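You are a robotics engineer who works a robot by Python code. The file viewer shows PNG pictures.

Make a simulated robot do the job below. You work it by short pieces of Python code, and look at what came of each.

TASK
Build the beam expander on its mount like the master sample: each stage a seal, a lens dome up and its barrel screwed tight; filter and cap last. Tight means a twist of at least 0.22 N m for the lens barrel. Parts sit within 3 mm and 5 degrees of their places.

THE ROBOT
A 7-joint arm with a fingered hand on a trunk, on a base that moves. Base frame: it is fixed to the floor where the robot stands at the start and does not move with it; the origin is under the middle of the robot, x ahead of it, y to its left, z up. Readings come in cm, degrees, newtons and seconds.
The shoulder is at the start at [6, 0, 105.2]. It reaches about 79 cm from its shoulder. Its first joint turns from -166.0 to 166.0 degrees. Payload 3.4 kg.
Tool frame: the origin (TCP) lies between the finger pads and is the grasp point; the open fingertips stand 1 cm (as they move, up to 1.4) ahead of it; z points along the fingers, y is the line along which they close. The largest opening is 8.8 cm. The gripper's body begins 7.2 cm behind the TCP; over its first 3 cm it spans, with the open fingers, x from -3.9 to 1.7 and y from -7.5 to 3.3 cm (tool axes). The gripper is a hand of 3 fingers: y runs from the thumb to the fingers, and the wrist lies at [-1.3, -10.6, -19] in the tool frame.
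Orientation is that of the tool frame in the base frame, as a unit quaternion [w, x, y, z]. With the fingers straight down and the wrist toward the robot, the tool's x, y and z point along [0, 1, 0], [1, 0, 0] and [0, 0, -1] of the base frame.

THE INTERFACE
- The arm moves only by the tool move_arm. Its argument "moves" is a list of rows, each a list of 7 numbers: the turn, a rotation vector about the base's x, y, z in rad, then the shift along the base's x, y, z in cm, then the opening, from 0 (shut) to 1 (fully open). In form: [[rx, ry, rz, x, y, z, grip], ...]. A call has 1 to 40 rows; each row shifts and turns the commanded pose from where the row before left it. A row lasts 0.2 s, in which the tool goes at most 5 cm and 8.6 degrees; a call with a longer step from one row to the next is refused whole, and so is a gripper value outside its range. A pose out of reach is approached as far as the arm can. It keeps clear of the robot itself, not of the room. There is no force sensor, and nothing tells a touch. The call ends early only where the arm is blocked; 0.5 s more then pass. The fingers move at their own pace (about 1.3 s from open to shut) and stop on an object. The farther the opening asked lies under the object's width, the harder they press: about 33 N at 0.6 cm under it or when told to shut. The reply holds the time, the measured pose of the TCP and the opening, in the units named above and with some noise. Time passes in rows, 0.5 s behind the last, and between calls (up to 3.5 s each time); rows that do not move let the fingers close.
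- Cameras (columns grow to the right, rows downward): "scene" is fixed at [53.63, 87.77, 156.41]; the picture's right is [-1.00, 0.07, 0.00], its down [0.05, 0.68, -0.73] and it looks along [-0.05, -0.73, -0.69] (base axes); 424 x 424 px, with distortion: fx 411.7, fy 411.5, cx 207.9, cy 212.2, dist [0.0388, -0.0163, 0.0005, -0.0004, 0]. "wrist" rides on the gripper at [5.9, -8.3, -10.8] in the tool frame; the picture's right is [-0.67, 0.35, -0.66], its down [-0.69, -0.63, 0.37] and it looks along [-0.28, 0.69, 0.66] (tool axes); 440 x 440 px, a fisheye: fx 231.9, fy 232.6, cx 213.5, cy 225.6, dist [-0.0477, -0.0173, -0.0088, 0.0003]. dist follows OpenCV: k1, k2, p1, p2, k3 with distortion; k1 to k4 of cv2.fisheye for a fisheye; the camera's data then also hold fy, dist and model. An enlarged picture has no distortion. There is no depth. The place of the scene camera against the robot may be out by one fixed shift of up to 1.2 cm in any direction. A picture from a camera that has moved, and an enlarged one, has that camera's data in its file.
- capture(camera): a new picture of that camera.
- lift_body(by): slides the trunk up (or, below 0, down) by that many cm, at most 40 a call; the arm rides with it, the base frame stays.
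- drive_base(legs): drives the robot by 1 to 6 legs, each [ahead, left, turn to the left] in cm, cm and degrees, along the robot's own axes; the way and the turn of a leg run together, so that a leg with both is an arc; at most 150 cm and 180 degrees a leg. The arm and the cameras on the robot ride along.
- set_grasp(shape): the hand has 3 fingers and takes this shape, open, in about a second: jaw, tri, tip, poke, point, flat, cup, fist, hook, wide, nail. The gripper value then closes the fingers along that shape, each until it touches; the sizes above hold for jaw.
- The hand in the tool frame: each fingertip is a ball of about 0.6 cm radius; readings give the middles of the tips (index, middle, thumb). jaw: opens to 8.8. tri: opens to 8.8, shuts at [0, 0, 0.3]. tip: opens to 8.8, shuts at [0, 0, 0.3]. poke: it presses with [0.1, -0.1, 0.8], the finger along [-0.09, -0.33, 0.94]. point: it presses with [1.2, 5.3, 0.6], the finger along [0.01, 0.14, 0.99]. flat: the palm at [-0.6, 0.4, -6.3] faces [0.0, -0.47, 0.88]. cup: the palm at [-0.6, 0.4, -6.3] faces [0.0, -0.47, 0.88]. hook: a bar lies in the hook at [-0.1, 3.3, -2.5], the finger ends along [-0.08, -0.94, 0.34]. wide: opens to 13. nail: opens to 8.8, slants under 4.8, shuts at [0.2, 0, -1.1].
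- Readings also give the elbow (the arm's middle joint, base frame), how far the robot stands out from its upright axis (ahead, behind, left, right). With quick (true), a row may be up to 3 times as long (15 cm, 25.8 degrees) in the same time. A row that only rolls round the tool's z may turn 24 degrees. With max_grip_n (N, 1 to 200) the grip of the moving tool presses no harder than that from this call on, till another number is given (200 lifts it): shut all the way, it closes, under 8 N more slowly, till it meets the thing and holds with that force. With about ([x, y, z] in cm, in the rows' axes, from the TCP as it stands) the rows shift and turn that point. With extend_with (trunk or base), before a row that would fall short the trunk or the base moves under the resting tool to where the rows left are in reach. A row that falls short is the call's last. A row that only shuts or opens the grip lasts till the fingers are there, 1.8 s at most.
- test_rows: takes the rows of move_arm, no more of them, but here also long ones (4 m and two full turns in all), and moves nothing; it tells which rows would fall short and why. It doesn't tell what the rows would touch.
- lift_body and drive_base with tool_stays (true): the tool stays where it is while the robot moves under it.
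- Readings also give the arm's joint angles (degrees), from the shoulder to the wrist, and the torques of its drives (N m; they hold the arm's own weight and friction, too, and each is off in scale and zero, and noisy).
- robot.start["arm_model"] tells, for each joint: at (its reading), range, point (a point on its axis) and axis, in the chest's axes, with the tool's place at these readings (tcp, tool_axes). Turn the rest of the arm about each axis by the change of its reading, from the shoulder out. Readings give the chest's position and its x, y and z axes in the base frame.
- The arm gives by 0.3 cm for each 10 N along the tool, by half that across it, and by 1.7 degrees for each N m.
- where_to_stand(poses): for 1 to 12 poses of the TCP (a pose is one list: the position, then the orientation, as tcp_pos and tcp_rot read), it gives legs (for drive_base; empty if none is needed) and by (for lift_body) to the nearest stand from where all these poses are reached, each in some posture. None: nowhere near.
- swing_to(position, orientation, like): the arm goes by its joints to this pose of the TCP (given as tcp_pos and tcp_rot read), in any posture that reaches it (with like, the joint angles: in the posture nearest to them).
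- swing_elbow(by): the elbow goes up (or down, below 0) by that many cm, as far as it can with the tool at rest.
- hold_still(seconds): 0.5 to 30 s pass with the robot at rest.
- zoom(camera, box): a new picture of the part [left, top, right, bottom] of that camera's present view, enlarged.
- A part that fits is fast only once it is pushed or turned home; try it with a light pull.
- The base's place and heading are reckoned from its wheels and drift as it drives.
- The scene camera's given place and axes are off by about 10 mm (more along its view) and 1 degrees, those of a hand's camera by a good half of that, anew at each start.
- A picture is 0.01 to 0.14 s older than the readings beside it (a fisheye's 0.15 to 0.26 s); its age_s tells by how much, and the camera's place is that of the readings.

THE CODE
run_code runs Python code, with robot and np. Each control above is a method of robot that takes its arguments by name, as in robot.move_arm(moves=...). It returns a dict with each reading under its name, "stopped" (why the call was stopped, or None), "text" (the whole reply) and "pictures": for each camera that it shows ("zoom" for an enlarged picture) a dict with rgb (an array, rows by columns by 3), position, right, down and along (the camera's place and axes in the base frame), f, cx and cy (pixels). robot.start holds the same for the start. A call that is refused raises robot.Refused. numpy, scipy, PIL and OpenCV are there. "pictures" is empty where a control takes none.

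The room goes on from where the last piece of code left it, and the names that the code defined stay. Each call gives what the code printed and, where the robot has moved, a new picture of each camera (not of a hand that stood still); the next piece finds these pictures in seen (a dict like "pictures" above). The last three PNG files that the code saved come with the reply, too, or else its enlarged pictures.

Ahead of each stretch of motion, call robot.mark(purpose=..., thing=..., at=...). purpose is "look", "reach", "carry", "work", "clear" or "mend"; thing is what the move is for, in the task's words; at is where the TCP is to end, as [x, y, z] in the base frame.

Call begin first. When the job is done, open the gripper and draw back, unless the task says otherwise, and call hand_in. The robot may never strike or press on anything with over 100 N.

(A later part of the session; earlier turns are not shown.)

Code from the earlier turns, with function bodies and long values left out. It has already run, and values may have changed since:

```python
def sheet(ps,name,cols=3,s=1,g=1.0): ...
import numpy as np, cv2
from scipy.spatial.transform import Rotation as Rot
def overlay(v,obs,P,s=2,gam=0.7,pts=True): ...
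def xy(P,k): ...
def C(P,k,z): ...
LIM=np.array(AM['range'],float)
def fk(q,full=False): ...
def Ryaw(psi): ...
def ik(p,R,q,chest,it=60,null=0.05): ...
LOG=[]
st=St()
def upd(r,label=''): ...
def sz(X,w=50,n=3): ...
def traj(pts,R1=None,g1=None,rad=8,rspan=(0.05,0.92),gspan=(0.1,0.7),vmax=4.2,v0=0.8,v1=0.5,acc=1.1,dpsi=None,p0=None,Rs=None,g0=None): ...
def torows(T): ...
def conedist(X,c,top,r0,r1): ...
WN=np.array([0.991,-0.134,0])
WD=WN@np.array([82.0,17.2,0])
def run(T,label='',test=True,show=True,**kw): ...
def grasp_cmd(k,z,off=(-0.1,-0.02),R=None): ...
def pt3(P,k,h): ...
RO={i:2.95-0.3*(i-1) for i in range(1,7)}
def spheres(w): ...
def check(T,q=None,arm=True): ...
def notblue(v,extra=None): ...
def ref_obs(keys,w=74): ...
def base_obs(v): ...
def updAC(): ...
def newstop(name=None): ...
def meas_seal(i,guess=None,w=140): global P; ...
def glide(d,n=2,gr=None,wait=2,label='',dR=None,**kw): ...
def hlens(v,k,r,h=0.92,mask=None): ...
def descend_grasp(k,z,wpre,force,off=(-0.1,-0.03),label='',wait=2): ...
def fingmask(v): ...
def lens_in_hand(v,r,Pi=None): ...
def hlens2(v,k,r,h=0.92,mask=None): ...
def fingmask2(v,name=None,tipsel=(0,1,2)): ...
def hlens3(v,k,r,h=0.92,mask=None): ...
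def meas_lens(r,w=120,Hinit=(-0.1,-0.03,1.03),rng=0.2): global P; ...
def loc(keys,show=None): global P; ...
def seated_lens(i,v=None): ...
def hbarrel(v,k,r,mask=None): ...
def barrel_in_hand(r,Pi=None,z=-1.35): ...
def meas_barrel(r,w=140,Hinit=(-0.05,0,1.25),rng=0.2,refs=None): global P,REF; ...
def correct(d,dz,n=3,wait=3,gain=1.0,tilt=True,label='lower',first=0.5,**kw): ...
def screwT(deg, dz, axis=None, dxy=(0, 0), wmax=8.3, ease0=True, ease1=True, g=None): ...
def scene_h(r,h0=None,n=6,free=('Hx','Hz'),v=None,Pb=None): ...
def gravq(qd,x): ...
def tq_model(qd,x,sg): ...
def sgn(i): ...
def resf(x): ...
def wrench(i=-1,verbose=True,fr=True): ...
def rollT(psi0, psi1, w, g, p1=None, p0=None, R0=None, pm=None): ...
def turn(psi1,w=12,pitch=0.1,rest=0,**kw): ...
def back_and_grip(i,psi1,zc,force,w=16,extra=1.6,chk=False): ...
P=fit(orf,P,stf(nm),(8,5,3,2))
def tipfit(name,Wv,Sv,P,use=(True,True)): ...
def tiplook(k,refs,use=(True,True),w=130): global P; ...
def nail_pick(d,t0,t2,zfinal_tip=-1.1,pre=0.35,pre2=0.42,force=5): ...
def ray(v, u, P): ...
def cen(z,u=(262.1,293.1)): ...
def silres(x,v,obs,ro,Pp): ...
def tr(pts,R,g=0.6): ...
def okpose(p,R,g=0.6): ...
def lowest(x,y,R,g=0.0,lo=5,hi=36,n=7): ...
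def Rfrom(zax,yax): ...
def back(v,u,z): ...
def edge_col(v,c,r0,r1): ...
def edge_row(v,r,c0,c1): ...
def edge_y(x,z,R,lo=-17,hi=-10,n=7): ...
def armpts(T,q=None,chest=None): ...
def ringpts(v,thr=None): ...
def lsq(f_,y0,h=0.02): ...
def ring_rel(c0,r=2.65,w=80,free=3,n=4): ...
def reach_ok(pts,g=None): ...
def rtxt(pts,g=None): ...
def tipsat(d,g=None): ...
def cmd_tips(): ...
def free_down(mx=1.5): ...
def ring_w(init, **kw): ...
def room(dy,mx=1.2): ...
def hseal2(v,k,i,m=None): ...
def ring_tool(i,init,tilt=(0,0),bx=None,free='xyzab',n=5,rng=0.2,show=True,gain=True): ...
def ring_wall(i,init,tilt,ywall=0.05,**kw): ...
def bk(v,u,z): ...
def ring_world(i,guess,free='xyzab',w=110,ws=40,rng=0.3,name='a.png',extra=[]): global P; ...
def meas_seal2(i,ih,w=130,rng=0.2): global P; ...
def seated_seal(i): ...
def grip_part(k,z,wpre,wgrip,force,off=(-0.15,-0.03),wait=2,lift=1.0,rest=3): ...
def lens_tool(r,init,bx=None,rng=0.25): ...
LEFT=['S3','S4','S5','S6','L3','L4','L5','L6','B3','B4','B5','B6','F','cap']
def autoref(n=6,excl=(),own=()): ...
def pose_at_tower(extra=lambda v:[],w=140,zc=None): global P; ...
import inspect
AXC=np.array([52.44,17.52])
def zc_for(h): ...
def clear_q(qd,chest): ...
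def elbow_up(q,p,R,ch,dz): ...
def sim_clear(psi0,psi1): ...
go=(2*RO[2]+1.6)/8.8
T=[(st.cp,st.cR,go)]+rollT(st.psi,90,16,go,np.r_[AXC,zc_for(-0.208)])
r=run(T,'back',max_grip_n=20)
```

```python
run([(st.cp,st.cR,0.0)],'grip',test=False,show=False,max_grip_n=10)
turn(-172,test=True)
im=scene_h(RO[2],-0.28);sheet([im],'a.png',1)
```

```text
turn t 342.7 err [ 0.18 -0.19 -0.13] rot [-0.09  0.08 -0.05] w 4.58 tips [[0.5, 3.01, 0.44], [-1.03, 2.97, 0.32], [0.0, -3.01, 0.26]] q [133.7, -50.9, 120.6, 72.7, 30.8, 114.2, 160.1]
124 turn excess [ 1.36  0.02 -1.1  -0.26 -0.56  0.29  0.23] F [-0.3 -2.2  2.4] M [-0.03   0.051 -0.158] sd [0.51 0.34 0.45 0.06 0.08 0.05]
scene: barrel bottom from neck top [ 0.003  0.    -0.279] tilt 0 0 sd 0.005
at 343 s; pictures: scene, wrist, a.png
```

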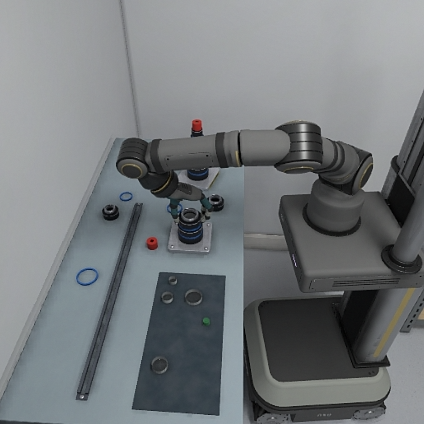

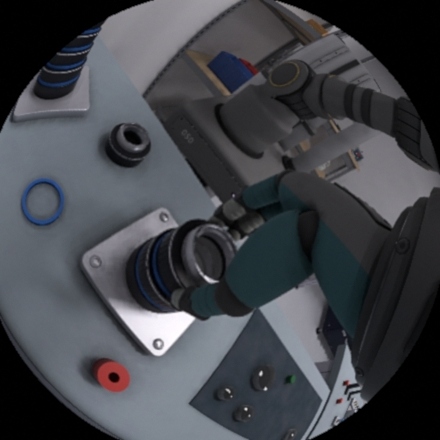

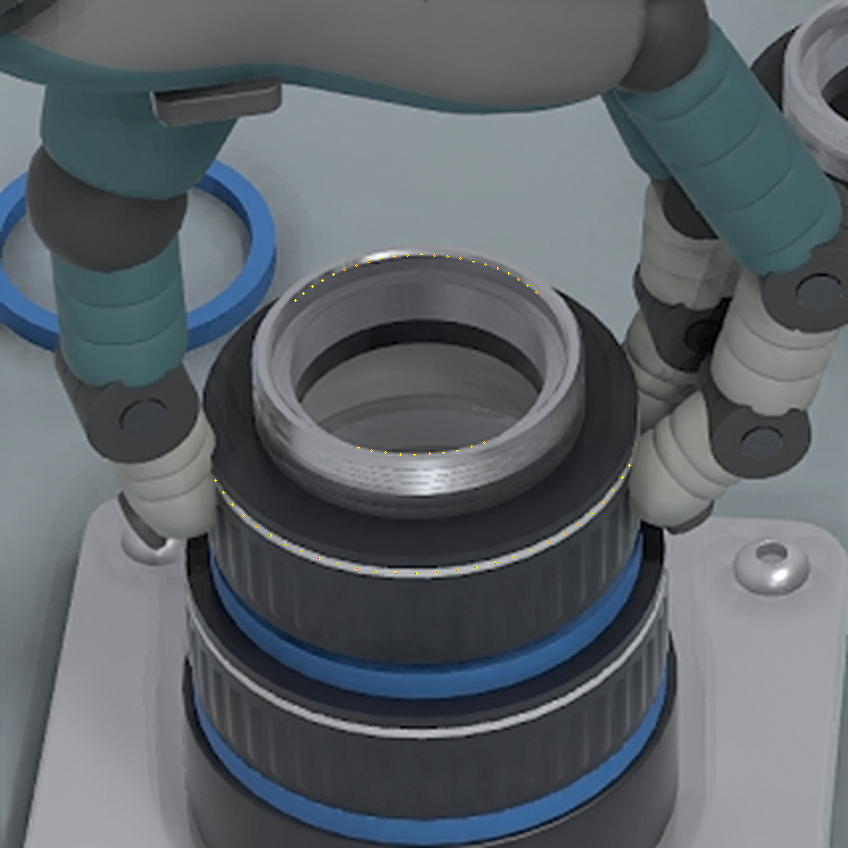

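```python
h=-0.279
for k in range(2):
    robot.mark(purpose='work',thing='lens barrel 2',at=[float(AXC[0]),float(AXC[1]),float(zc_for(h-0.07))])
    assert sim_clear(st.psi,90)>3
    back_and_grip(2,90,zc_for(h),10)
    turn(-172,test=False)
    im=scene_h(RO[2],h-0.07);h1=scene_h.Q['Hz']-P['Tz']-0.85
    if h-h1<0.05: print('stopped short');h=h1;break
    h=h1
sheet([im],'a.png',1)
```

```text
back t 350.0 err [ 0.22 -0.23 -0.18] w 4.68 q [64.9, 78.1, 102.1, 104.9, -47.6, 73.0, -49.7] clear 99
turn t 355.2 err [ 0.16 -0.16 -0.09] rot [-0.01  0.16  0.03] w 4.52 tips [[0.59, 2.92, 0.33], [-0.97, 2.77, 0.38], [0.0, -3.01, 0.26]] q [132.9, -52.2, 118.9, 72.7, 32.2, 114.6, 159.1]
126 turn excess [ 0.36  0.13 -0.41 -1.16  0.33 -0.4   0.04] F [3.5 1.  1.2] M [ 0.027  0.034 -0.135] sd [0.51 0.34 0.45 0.06 0.08 0.05]
scene: barrel bottom from neck top [ 0.004  0.    -0.354] tilt 0 0 sd 0.005
back t 362.3 err [ 0.13 -0.07 -0.08] w 4.64 q [64.9, 78.7, 102.5, 105.1, -48.1, 73.3, -49.1] clear 99
turn t 367.6 err [ 0.08 -0.29  0.  ] rot [-0.01  0.16 -0.13] w 4.54 tips [[0.59, 2.92, 0.33], [-0.79, 2.88, 0.39], [0.0, -3.01, 0.26]] q [132.4, -53.4, 117.0, 72.7, 33.4, 115.1, 158.2]
128 turn excess [ 0.15 -0.27 -0.03 -1.1   0.53 -0.57 -0.01] F [ 3.8  1.6 -0.3] M [ 0.03   0.033 -0.115] sd [0.52 0.35 0.45 0.06 0.08 0.05]
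scene: barrel bottom from neck top [ 0.002  0.    -0.426] tilt 0 0 sd 0.005
at 368 s; pictures: scene, wrist, a.png
```

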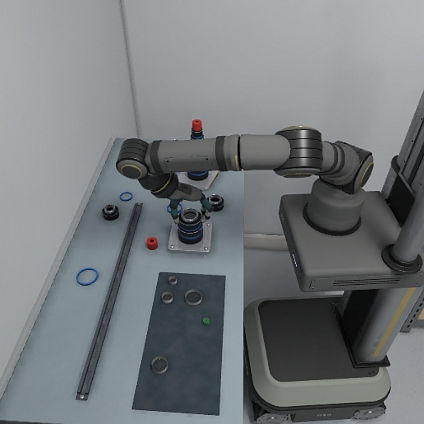

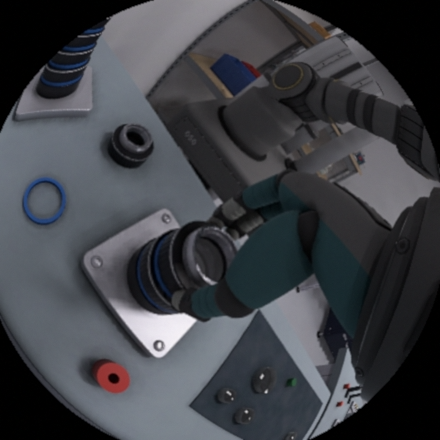

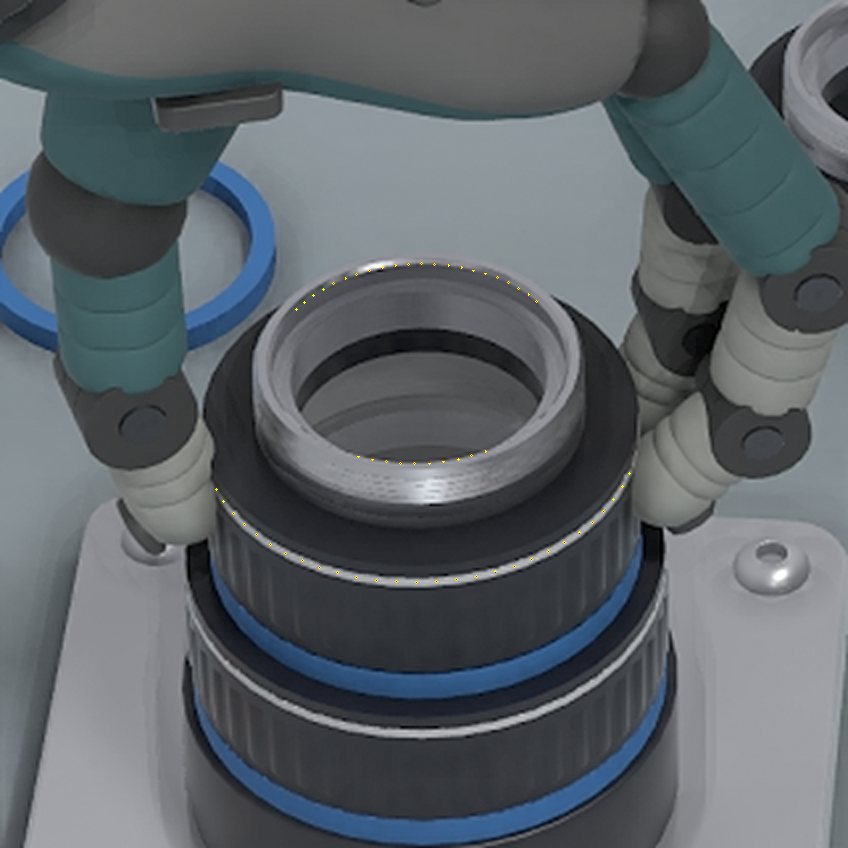

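```python
robot.mark(purpose='work',thing='lens barrel 2',at=[float(AXC[0]),float(AXC[1]),float(zc_for(-0.45))])
back_and_grip(2,70,zc_for(-0.426),10)
turn(-40,w=8,test=False)
im=scene_h(RO[2],-0.45);sheet([im],'a.png',1)
```

```text
back t 374.5 err [ 0.14 -0.18 -0.09] w 4.55 q [72.1, 74.7, 102.6, 114.8, -54.1, 61.1, -28.4] clear 99
turn t 378.5 err [ 0.17 -0.23 -0.06] rot [-0.2   0.16 -0.2 ] w 4.51 tips [[0.53, 2.9, 0.3], [-0.92, 2.76, 0.32], [-0.02, -3.11, 0.28]] q [80.6, -4.6, 103.7, 123.3, -41.4, 46.0, 90.8]
130 turn excess [ 1.11 -0.32 -0.42 -1.28 -0.27  0.04  0.04] F [ 0.7 -0.7  3.2] M [ 0.016  0.035 -0.039] sd [0.65 0.34 0.81 0.07 0.08 0.06]
scene: barrel bottom from neck top [ 0.009  0.    -0.455] tilt 0 0 sd 0.006
at 379 s; pictures: scene, wrist, a.png
```

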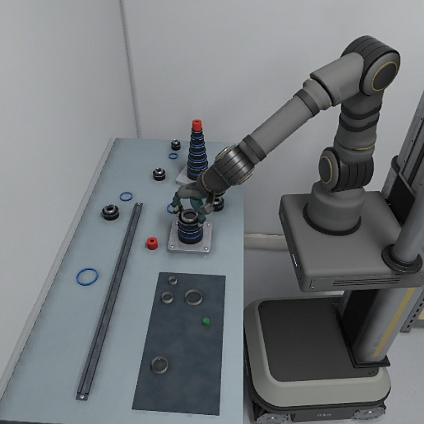

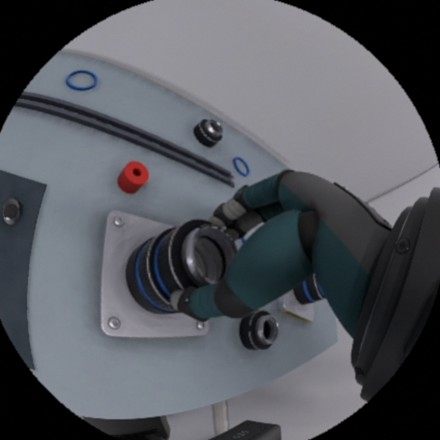

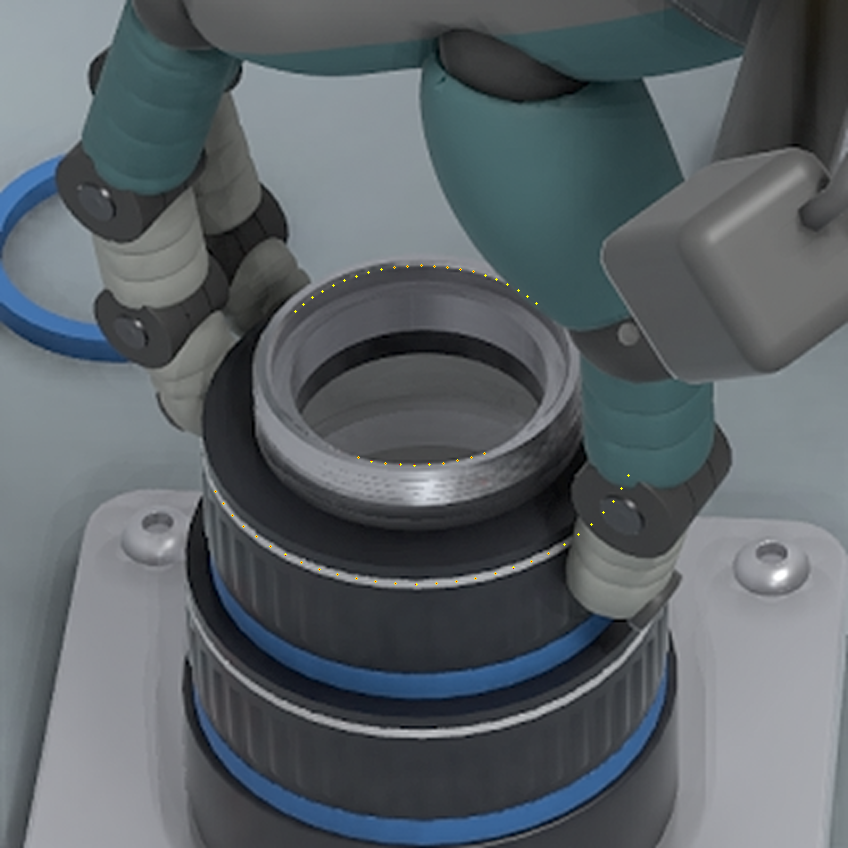

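```python
turn(-95,w=8,test=False)
im=scene_h(RO[2],-0.46);sheet([im],'a.png',1)
```

```text
turn t 380.5 err [ 0.12 -0.17 -0.02] rot [-0.21  0.35  0.07] w 4.48 tips [[0.53, 2.9, 0.3], [-1.03, 2.8, 0.43], [0.08, -3.04, 0.28]] q [104.8, -36.8, 115.2, 98.0, -2.5, 76.9, 107.7]
131 turn excess [ 0.63  0.32 -0.61 -1.66 -0.26 -0.58  0.25] F [3.5 0.7 2.3] M [-0.047  0.01  -0.169] sd [0.46 0.38 0.53 0.06 0.08 0.06]
scene: barrel bottom from neck top [ 0.006  0.    -0.477] tilt 0 0 sd 0.009
at 381 s; pictures: scene, wrist, a.png
```

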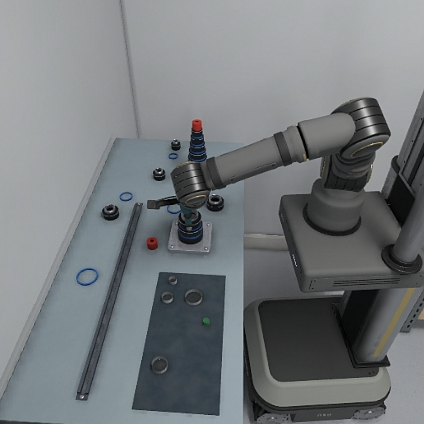

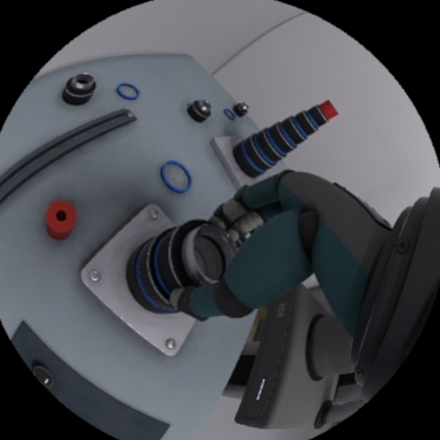

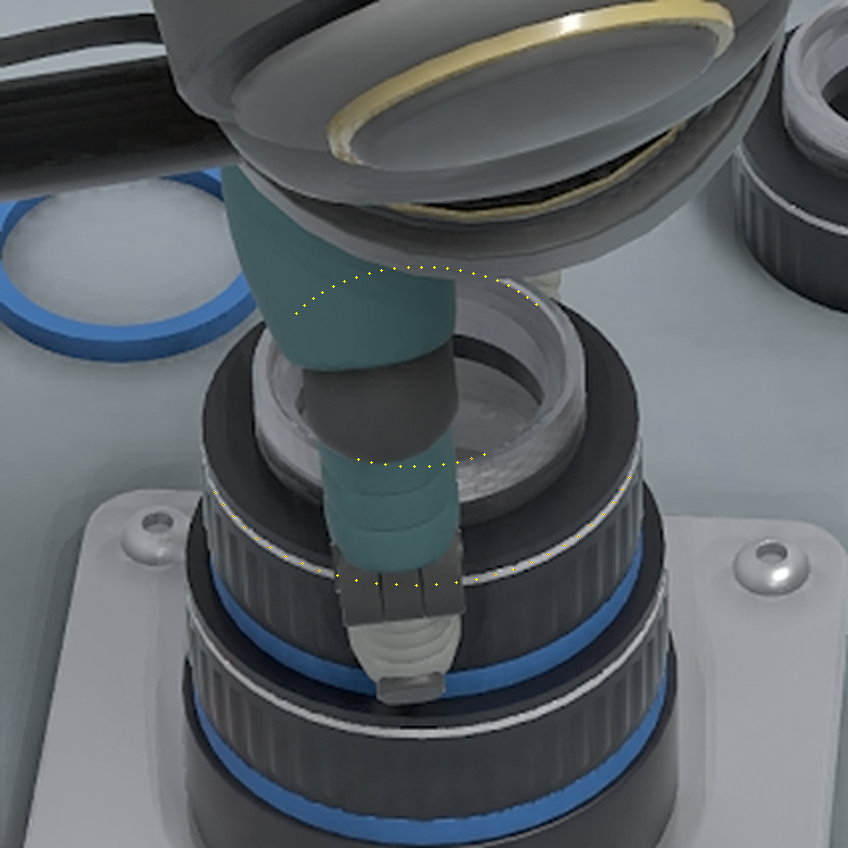

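```python
turn(-165,w=8,test=False)
im=scene_h(RO[2],-0.48);sheet([im],'a.png',1)
```

```text
turn t 383.1 err [ 0.14 -0.1  -0.08] rot [ 0.05  0.25 -0.05] w 4.53 tips [[0.5, 2.97, 0.24], [-1.01, 2.9, 0.45], [-0.05, -2.88, 0.31]] q [130.3, -54.1, 115.6, 72.9, 31.0, 114.0, 151.6]
132 turn excess [ 1.04  1.02 -1.13 -1.52 -0.19 -0.35  0.16] F [ 3.9 -0.3  3.8] M [-0.042  0.033 -0.128] sd [0.51 0.35 0.45 0.06 0.08 0.05]
scene: barrel bottom from neck top [ 0.004  0.    -0.49 ] tilt 0 0 sd 0.005
at 383 s; pictures: scene, wrist, a.png
```

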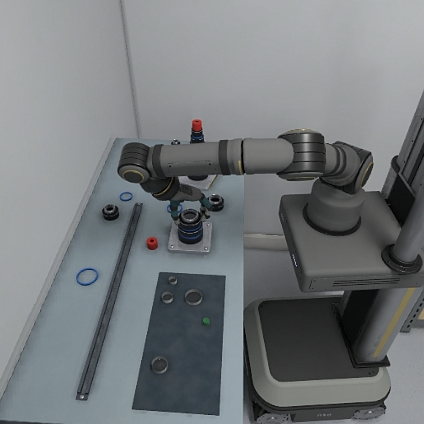

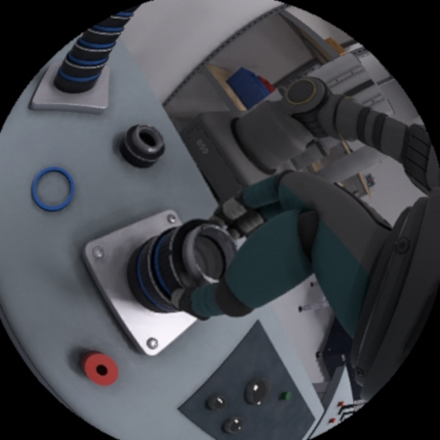

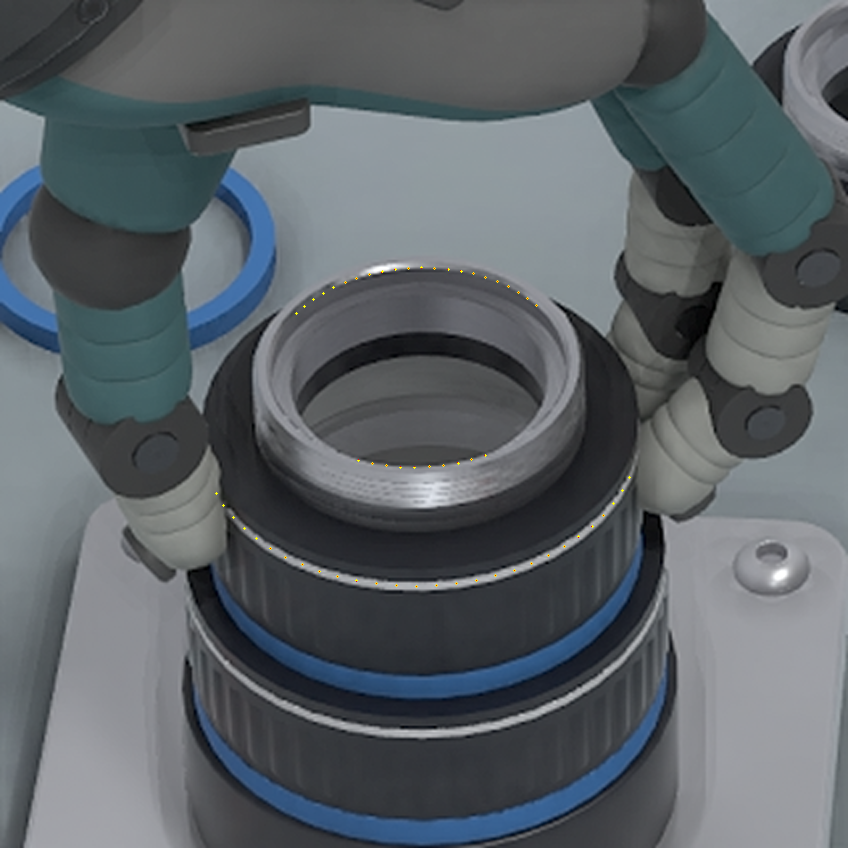

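```python
robot.mark(purpose='work',thing='lens barrel 2',at=[float(AXC[0]),float(AXC[1]),float(zc_for(-0.51))])
print(sim_clear(st.psi,85));assert sim_clear(st.psi,85)>3
back_and_grip(2,85,zc_for(-0.47),10)
turn(-55,w=9,test=False)
im=scene_h(RO[2],-0.5);sheet([im],'a.png',1)
```

```text
10.6
back t 390.9 err [ 0.19 -0.33 -0.07] w 4.65 q [66.6, 79.3, 103.1, 107.6, -50.8, 71.1, -43.7] clear 99
turn t 394.8 err [-0.05 -0.15 -0.08] rot [-0.33 -0.1  -0.09] w 4.58 tips [[0.52, 2.96, 0.23], [-0.99, 2.94, 0.27], [0.12, -2.97, 0.34]] q [86.5, -17.1, 107.1, 117.5, -25.9, 51.6, 92.7]
134 turn excess [ 0.94 -0.26 -0.19 -1.1   0.08 -0.26  0.49] F [2.7 1.1 0.5] M [-0.064 -0.008 -0.503] sd [0.58 0.36 0.73 0.07 0.08 0.06]
scene: barrel bottom from neck top [ 0.011  0.    -0.505] tilt 0 0 sd 0.008
at 395 s; pictures: scene, wrist, a.png
```

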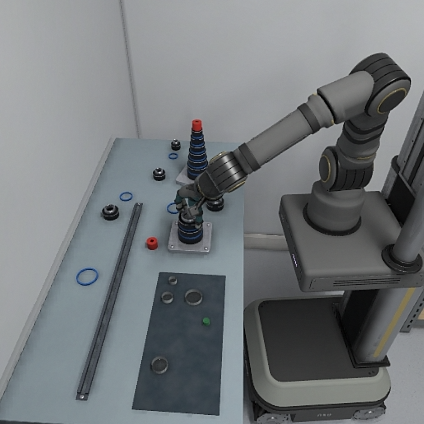

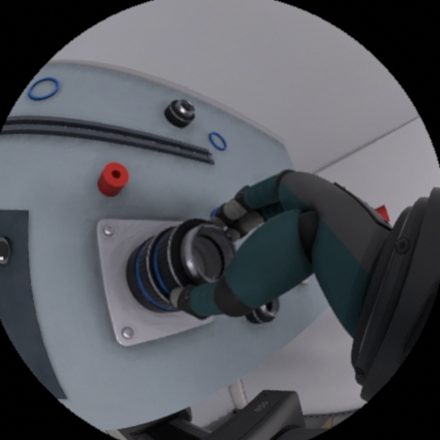

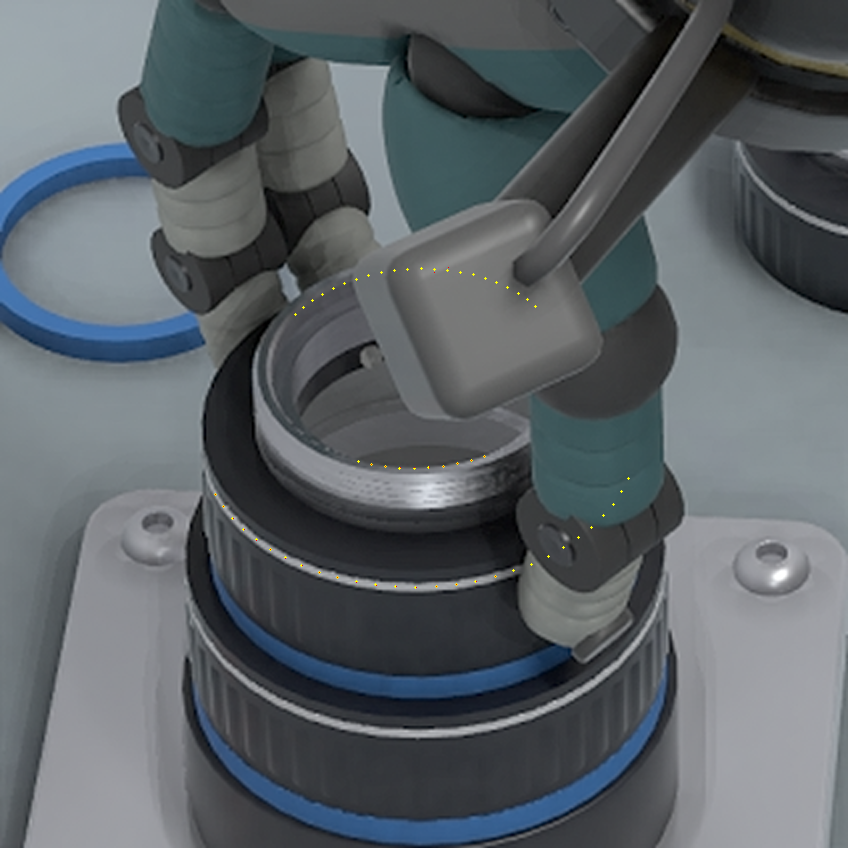

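```python
print(clear_q(LOG[133][1]['joint angles'],st.chest)[0])
for j,(l,r) in enumerate(LOG[:121]):
    if r['shape']=='nail' or (j>0 and LOG[j-1][1]['shape']=='nail'): print(j,l,r['shape'],r['time'],r['tcp_pos'],r['gripper_width'],r['fingertips'])
```

```text
[10.5  7.4  5.2  4.4  4.9  6.6 14.8]
12 nail nail 20.2 [65.89, -20.84, 87.32] 7.78 [[0.07, 4.68, 0.19], [-0.64, -0.31, -3.52], [0.06, -4.89, 0.24]]
13 nail 4.8 nail 22.6 [65.89, -20.84, 87.31] 4.68 [[0.02, 2.8, -0.95], [-0.59, -0.26, -4.01], [0.02, -3.01, -1.09]]
14 nails down nail 24.5 [65.88, -20.91, 85.16] 5.56 [[0.02, 3.39, -0.63], [-0.59, -0.26, -4.01], [-0.12, -3.32, -0.71]]
15 shut nail 25.3 [65.87, -21.06, 85.12] 5.34 [[-0.04, 3.12, -0.83], [-0.68, -0.29, -4.27], [-0.04, -3.25, -0.83]]
16 wait nail 25.9 [65.94, -20.98, 84.89] 5.04 [[0.01, 3.1, -0.89], [-0.73, -0.26, -4.78], [0.0, -3.17, -1.01]]
17 wait nail 26.2 [65.94, -20.98, 84.89] 5.04 [[0.01, 3.1, -0.89], [-0.73, -0.26, -4.78], [0.0, -3.17, -1.01]]
18 lift S1 nail 27.5 [65.79, -20.95, 87.01] 5.04 [[0.01, 3.1, -0.89], [-0.73, -0.26, -4.78], [-0.04, -3.14, -0.9]]
19 over mount nail 32.0 [52.64, 17.49, 89.69] 4.25 [[0.1, 2.57, -1.06], [-0.67, -0.33, -4.01], [-0.06, -2.78, -1.26]]
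20 hover S1 nail 35.5 [64.83, -14.42, 86.37] 5.76 [[-0.02, 3.44, -0.51], [-0.67, -0.33, -4.01], [0.09, -3.53, -0.48]]
21 nails down, shut nail 37.5 [64.42, -14.67, 84.96] 4.99 [[-0.12, 3.06, -1.06], [-0.65, -0.33, -4.48], [0.04, -3.2, -1.01]]
22 wait nail 38.2 [64.42, -14.67, 84.96] 5.0 [[-0.12, 3.06, -1.06], [-0.65, -0.18, -4.76], [0.04, -3.2, -1.01]]
23 lift S1 nail 39.2 [64.34, -14.72, 86.61] 5.02 [[-0.07, 3.09, -0.93], [-0.65, -0.18, -4.76], [-0.01, -3.23, -0.94]]
24  nail 39.9 [64.35, -14.72, 86.6] 5.02 [[-0.07, 3.09, -0.93], [-0.65, -0.18, -4.76], [-0.01, -3.23, -0.94]]
25  nail 40.6 [64.35, -14.72, 86.6] 5.02 [[-0.07, 3.09, -0.93], [-0.65, -0.18, -4.76], [-0.01, -3.23, -0.94]]
26  nail 41.3 [64.35, -14.72, 86.6] 5.02 [[-0.07, 3.09, -0.93], [-0.65, -0.18, -4.76], [-0.01, -3.23, -0.94]]
27 over mount nail 45.8 [52.44, 17.44, 89.44] 5.02 [[-0.08, 3.0, -0.86], [-0.65, -0.18, -4.76], [-0.01, -3.23, -0.94]]
28 lower nail 46.7 [52.5, 17.38, 88.93] 5.02 [[-0.08, 3.0, -0.86], [-0.65, -0.18, -4.76], [-0.01, -3.23, -0.94]]
29 seal down nail 48.0 [52.56, 17.25, 88.23] 5.02 [[-0.08, 3.0, -0.86], [-0.65, -0.18, -4.76], [-0.01, -3.23, -0.94]]
30 release nail 49.3 [52.57, 17.25, 88.24] 6.07 [[0.01, 3.62, -0.28], [-0.73, -0.28, -3.96], [0.05, -3.66, -0.36]]
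31 hover L1 nail 52.5 [56.19, 44.08, 89.55] 8.27 [[-0.02, 4.82, 0.14], [-0.73, -0.28, -3.96], [-0.04, -4.96, 0.08]]
32 jaw jaw 53.4 [56.2, 43.96, 89.5] 7.87 [[0.48, 4.9, 0.16], [-0.92, 4.18, 0.37], [-0.04, -4.96, 0.08]]
68 nail nail 166.0 [45.56, -19.87, 88.83] 8.06 [[0.11, 4.72, 0.3], [-0.83, -0.26, -3.48], [0.03, -4.93, 0.17]]
69 low hover S2 nail 181.3 [45.78, -19.83, 86.16] 5.43 [[-0.08, 2.84, -0.67], [-0.62, -0.29, -4.57], [0.15, -2.78, -0.85]]
70 low hover S2 nail 182.4 [45.53, -19.94, 85.82] 5.43 [[0.03, 3.35, -0.75], [-0.76, -0.25, -3.9], [0.0, -3.28, -0.8]]
71 nails down, shut nail 184.8 [45.67, -20.09, 84.71] 4.76 [[0.15, 2.96, -0.99], [-0.77, -0.27, -4.58], [0.13, -3.03, -1.16]]
72 lift nail 186.4 [45.6, -19.94, 86.64] 4.64 [[0.01, 2.84, -0.98], [-0.72, -0.25, -4.91], [0.01, -2.98, -0.98]]
73 over tower nail 191.8 [52.58, 17.24, 91.57] 0.02 [[0.2, 0.24, -1.11], [-0.72, -0.25, -4.91], [0.2, -0.6, -1.25]]
74 to the right side nail 196.6 [24.67, -12.16, 67.08] 0.02 [[0.2, 0.24, -1.11], [-0.72, -0.25, -4.91], [0.2, -0.6, -1.25]]
75 tip tip 197.5 [24.68, -12.16, 67.11] 7.81 [[-0.02, 4.59, 0.2], [-0.62, -0.38, -4.1], [-0.04, -4.67, 0.21]]
at 395 s; pictures: none, as the robot has not moved
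```

```python
P['Tz2']=P['Tz'];P['Tz']=P['Tz']+0.85-0.505+1.8;st.stage=3;st.tower=P['Tz']+0.85
print(P['Tz'],LEFT,'wall dist S3',WD-C(P,'S3',85)@WN)
for psi in (0,15,-8):
    tg=C(P,'S3',85.85)-np.array([0.2,-0.2,0])
    p0=st.cp+[0,0,4]
    T=[(st.cp+[0,0,z],st.cR,0.78) for z in (0,0.6,1.8,3.2,4)]+traj([p0+[0,0,1.0],tg+[0,0,6],tg],Ryaw(psi),4.75/8.8,p0=p0,rad=8)
    print(psi,len(T),check(T),robot.test_rows(moves=torows(T))['text'][:300])
```

```text
92.41071426311449 ['S3', 'S4', 'S5', 'S6', 'L3', 'L4', 'L5', 'L6', 'B3', 'B4', 'B5', 'B6', 'F', 'cap'] wall dist S3 7.428814941307266
0 17 ({'master': 17.0, 'tower': 0.3, 'wall': 1.7, 'reach': 53.2, 'j6': 35.0, 'elz': 111.7}, {'master': (0, 6), 'wall': (15, 6), 'tower': (6, 14)}, array([144., -56., 147.,  59.,  22.,  35.,  10.])) every row is in reach
fingertips at the last pose, as now bent (base frame): [[78.9, 28.3, 85.5], [78.7, 26.8, 85.5], [72.9, 27.9, 85.5]]
15 18 ({'master': 17.0, 'tower': 0.3, 'wall': 1.6, 'reach': 53.0, 'j6': 34.9, 'elz': 111.9}, {'master': (0, 6), 'wall': (16, 6), 'tower': (6, 14)}, array([147., -56., 147.,  60.,  41.,  36., -20.])) every row is in reach
fingertips at the last pose, as now bent (base frame): [[78.6, 29.0, 85.5], [78.9, 27.6, 85.5], [73.0, 27.2, 85.5]]
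-8 16 ({'master': 17.0, 'tower': 0.3, 'wall': 1.8, 'reach': 53.6, 'j6': 37.7, 'elz': 111.3}, {'master': (0, 6), 'wall': (14, 5), 'tower': (6, 14)}, array([144., -57., 147.,  57.,  13.,  38.,  25.])) every row is in reach
fingertips at the last pose, as now bent (base frame): [[78.9, 27.8, 85.5], [78.6, 26.4, 85.5], [73.0, 28.3, 85.5]]
at 395 s; pictures: scene, wrist
```

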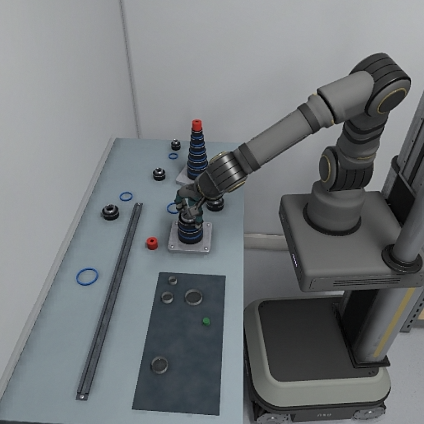

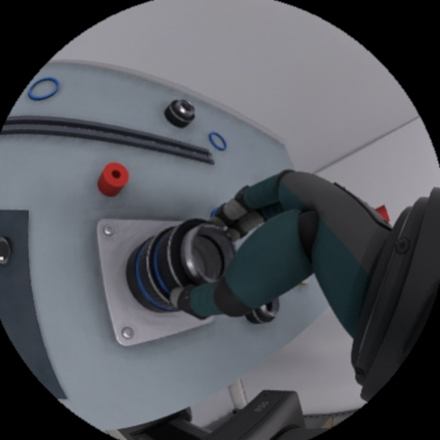

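```python
def ik_like(p,R,q0):
    q,e,el=ik(np.array(p),R,np.radians(q0),st.chest,200,null=0.05);return q,e,el
def swing_sim(qa,qb,g=0.78,n=20):
    out=[]
    for t in np.linspace(0,1,n):
        q=qa+(qb-qa)*t;p,R,ax,pt=fk(q,True);p=p+st.chest;S=spheres(8.8*g);X=p+S[:,:3]@R.T
        out.append((t,p.round(1),round(np.degrees(np.arccos(-R[2,2])),0),round((WD-X@WN-S[:,3]).min(),1),round((conedist(X[:14],xy(P,'M'),st.tower,3.1,1.3)-S[:14,3]).min(),1),clear_q(np.degrees(q),st.chest)[0].min(),round((X[:,2]-S[:,3]).min(),1)))
    return out
pa=st.cp+[0,0,4.5];qa,_,_=ik(pa,st.cR,st.q,st.chest,30,null=0)
pb=np.array([73.5,28.1,91]);qb,e,el=ik_like(pb,Ryaw(-8),[-10,40,0,60,0,50,20]);print(np.degrees(qa).round(0),np.degrees(qb).round(0),e,el)
for o in swing_sim(qa,qb,n=11): print(o)
```

```text
[ 78. -10. 101. 113. -31.  61.  93.] [-23.  44.  -4.  64. -22.  42.  42.] 1.346732570496062e-07 [ 34.032  17.799 116.009]
code188:8: RuntimeWarning: invalid value encountered in arccos
  out.append((t,p.round(1),round(np.degrees(np.arccos(-R[2,2])),0),round((WD-X@WN-S[:,3]).min(),1),round((conedist(X[:14],xy(P,'M'),st.tower,3.1,1.3)-S[:14,3]).min(),1),clear_q(np.degrees(q),st.chest)[0].min(),round((X[:,2]-S[:,3]).min(),1)))
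(np.float64(0.0), array([52.4, 17.5, 96.5]), np.float64(nan), np.float64(23.7), np.float64(2.5), np.float64(29.5), np.float64(93.8))
(np.float64(0.1), array([54.7, 19.3, 99.9]), np.float64(8.0), np.float64(21.5), np.float64(5.6), np.float64(29.9), np.float64(97.2))
(np.float64(0.2), array([ 57. ,  20.4, 102.4]), np.float64(14.0), np.float64(19.2), np.float64(8.5), np.float64(29.4), np.float64(99.7))
(np.float64(0.30000000000000004), array([ 59.3,  21. , 103.8]), np.float64(19.0), np.float64(16.8), np.float64(10.9), np.float64(28.3), np.float64(101.1))
(np.float64(0.4), array([ 61.7,  21.4, 103.9]), np.float64(22.0), np.float64(14.2), np.float64(12.0), np.float64(26.7), np.float64(101.2))
(np.float64(0.5), array([ 64.2,  21.8, 102.8]), np.float64(23.0), np.float64(11.6), np.float64(12.2), np.float64(25.2), np.float64(100.1))
(np.float64(0.6000000000000001), array([ 66.6,  22.3, 100.7]), np.float64(23.0), np.float64(9.1), np.float64(12.2), np.float64(23.8), np.float64(98.0))
(np.float64(0.7000000000000001), array([68.8, 23.1, 98.1]), np.float64(20.0), np.float64(7.0), np.float64(12.4), np.float64(22.8), np.float64(95.4))
(np.float64(0.8), array([70.6, 24.3, 95.2]), np.float64(15.0), np.float64(5.2), np.float64(12.8), np.float64(22.7), np.float64(92.5))
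(np.float64(0.9), array([72.2, 25.9, 92.7]), np.float64(8.0), np.float64(4.0), np.float64(14.0), np.float64(23.6), np.float64(90.0))
(np.float64(1.0), array([73.5, 28.1, 91. ]), np.float64(nan), np.float64(3.3), np.float64(14.5), np.float64(24.8), np.float64(88.3))
at 395 s; pictures: none, as the robot has not moved
```

```python
def R2q(R):
    x=Rot.from_matrix(R).as_quat();return [float(x[3]),float(x[0]),float(x[1]),float(x[2])]
def F3(p): return [round(float(x),2) for x in p]
robot.mark(purpose='clear',thing='lens barrel 2',at=F3(st.cp+[0,0,4.5]))
T=[(st.cp+[0,0,z],st.cR,0.78) for z in (0,0.6,2.0,3.6,4.5)]
run(T,'open, rise',test=False,show=False,max_grip_n=20);st.held=0
robot.mark(purpose='reach',thing='seal 3',at=F3(C(P,'S3',85.2)))
pb=np.array([74.0,28.1,90.0]);qb,e,el=ik_like(pb,Ryaw(-8),[-10,40,0,60,0,50,20])
r=robot.swing_to(position=F3(pb),orientation=R2q(Ryaw(-8)),like=[float(x) for x in np.degrees(qb)]);upd(r,'swing');st.cp=pb;st.cR=Ryaw(-8);st.psi=-8
print(r['text'])
r=robot.set_grasp(shape='nail');upd(r,'nail');st.g=1.0;print(r['time'],st.p,st.tips.tolist())
```

```text
time: 400.2
tcp_pos: [74.04, 28.05, 90.04]
tcp_rot: [0.0, 0.755, 0.656, -0.001]
gripper_width: 7.04
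shape: jaw
fingertips: [[0.47, 4.01, 0.39], [-0.87, 3.97, 0.39], [-0.05, -4.07, 0.37]]
joint angles: [-22.6, 45.7, -3.2, 62.1, -22.4, 41.5, 41.8]
joint torques: [0.13, -8.75, -1.1, -6.12, -0.35, -0.46, 0.06]
elbow: [34.81, 17.81, 115.66]
trunk travel left (down, up): [-46.9, 12.1]
robot x, y, heading: [9.29, 10.09, -0.3]
stands out: [71.0, 27.3, 27.3, 26.8]
chest position: [9.2, 10.12, 99.56]
chest axes: [[1.0, -0.0007, -0.0001], [0.0007, 1.0, -0.0009], [0.0001, 0.0009, 1.0]]
401.1 [74.03 28.05 90.03] [[0.1, 4.79, 0.21], [-0.82, -0.15, -3.67], [0.05, -4.94, 0.09]]
at 401 s; pictures: scene, wrist
```

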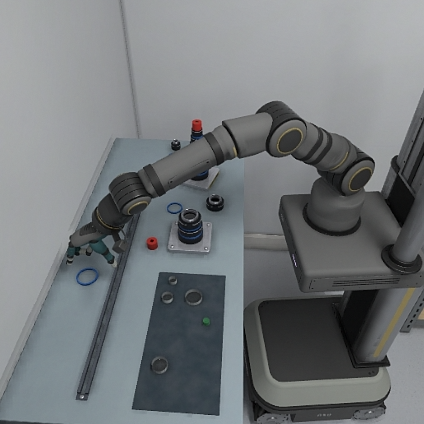

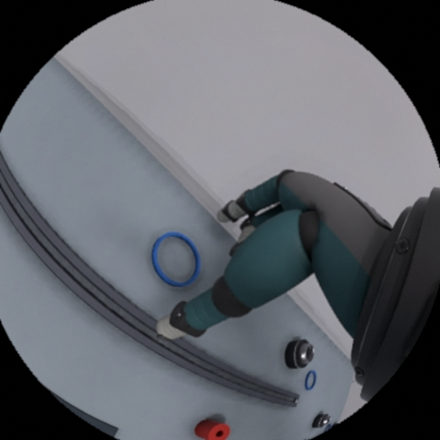

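```python
Vr,orf=loc(['S3','B4','cap','S5'])
print(type(Vr), len(orf))
ims=[overlay(v,orf,P,1.2) for v in (Vr.values() if isinstance(Vr,dict) else Vr)]
Ps=dict(P);Ps['Tz']=P['Tz2']
v=sz(pt3(Ps,'T',2.0),44,6)
ims.append(scene_h(RO[2],-0.5,v=v,Pb=Ps) if False else overlay(v,[],P,1.2))
sheet(ims,'a.png',3)
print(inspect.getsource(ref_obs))
```

```text
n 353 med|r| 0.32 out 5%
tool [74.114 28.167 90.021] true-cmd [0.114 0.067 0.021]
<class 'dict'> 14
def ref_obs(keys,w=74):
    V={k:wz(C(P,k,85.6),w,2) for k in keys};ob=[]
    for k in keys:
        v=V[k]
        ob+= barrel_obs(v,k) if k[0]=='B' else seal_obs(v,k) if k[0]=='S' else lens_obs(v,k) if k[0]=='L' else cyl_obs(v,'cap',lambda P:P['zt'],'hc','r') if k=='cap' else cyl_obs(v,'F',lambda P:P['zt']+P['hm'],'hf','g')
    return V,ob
at 412 s; pictures: a.png
```

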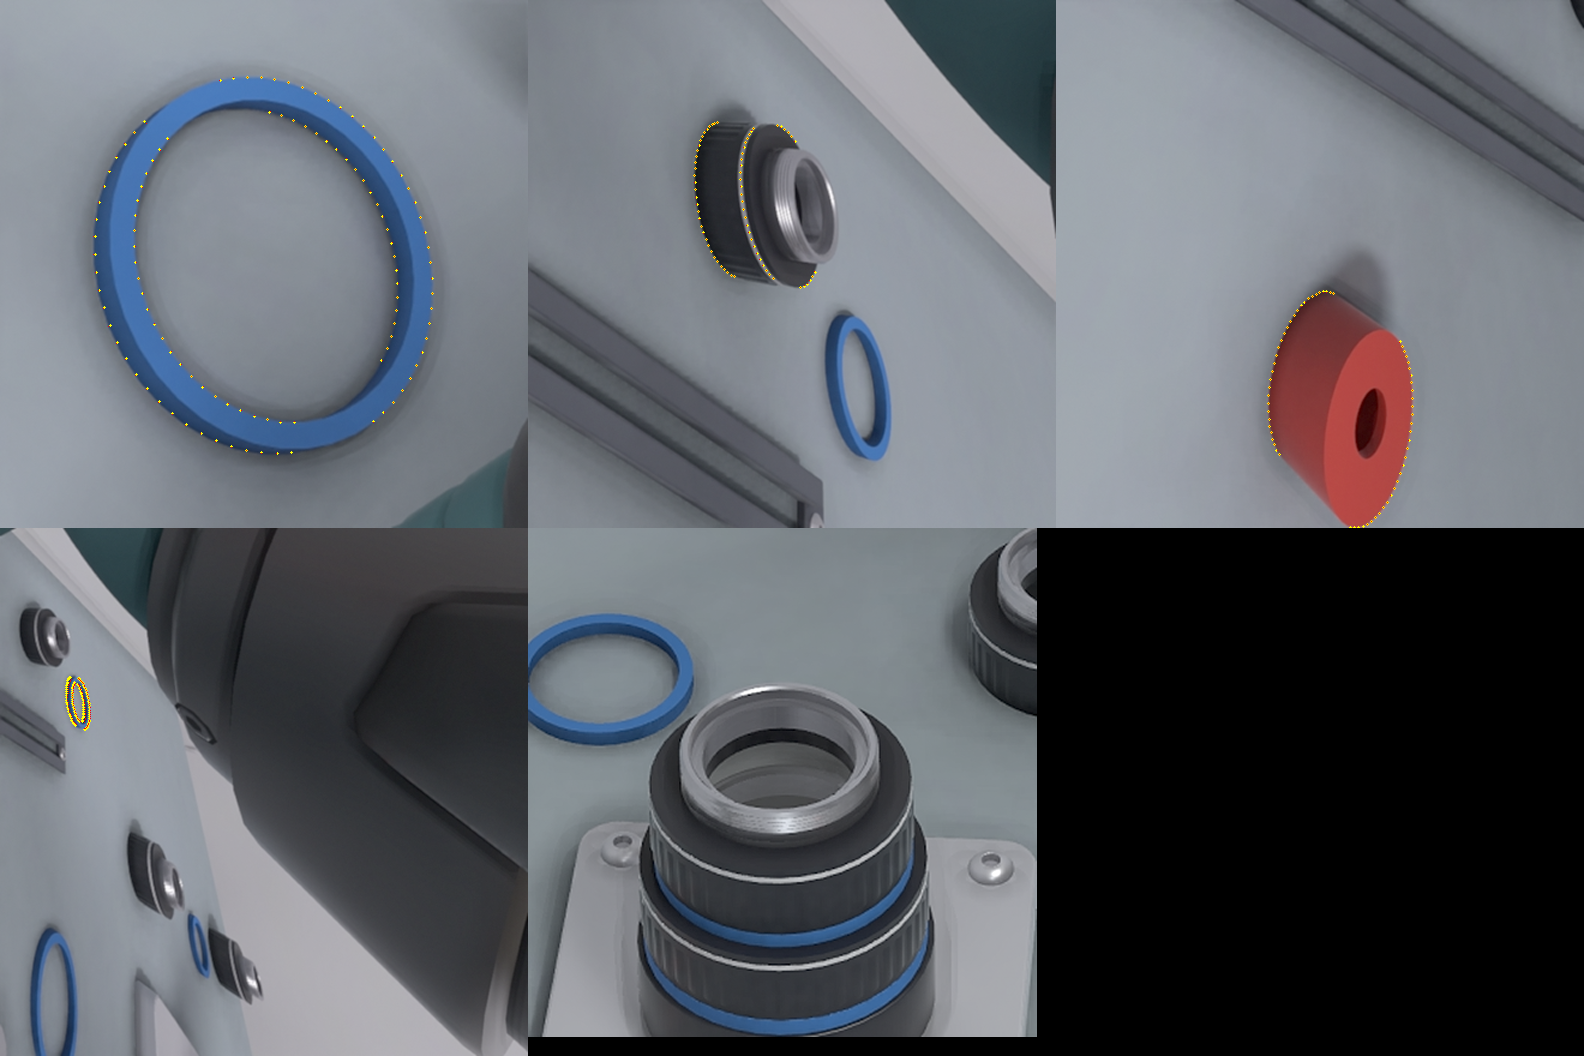

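```python
tg=grasp_cmd('S3',85.85,off=(0,0));print(tg)
T=traj([tg+[0,0,2.0],tg],g1=4.75/8.8,gspan=(-0.1,0.0),rad=2.0,vmax=1.0,v0=0.4,v1=0.25,acc=0.3)
print(len(T));run(T+[T[-1]]*2,'low hover S3',test=False,max_grip_n=20)
d,t0,t2=tiplook('S3',['S3','B4','cap'])
```

```text
[75.826 27.754 85.829]
7
low hover S3 t 415.9 tcp [75.85 27.76 85.7 ] err [ 0.02  0.01 -0.13] rot err [-0.08  0.09 -0.11] w 4.68 tips [[0.07, 2.89, -1.12], [-0.68, -0.27, -3.93], [0.02, -2.94, -1.12]] q [-21.5, 53.4, -3.4, 56.8, -22.3, 38.8, 41.9] tq [0.33, -9.14, -1.29, -6.12, -0.27, -0.41, 0.0]
n 175 med|r| 0.28 out 2%
tool [75.989 27.866 85.867] true-cmd [0.163 0.111 0.038]
tips in tool [ 0.027  2.946 -1.162] [ 0.072 -2.951 -1.148]
tips z 87.01 87.03 shift [-0.06  -0.092  0.   ] in tool [-0.1   -0.046  0.   ]
at 416 s; pictures: scene, wrist, a.png
```

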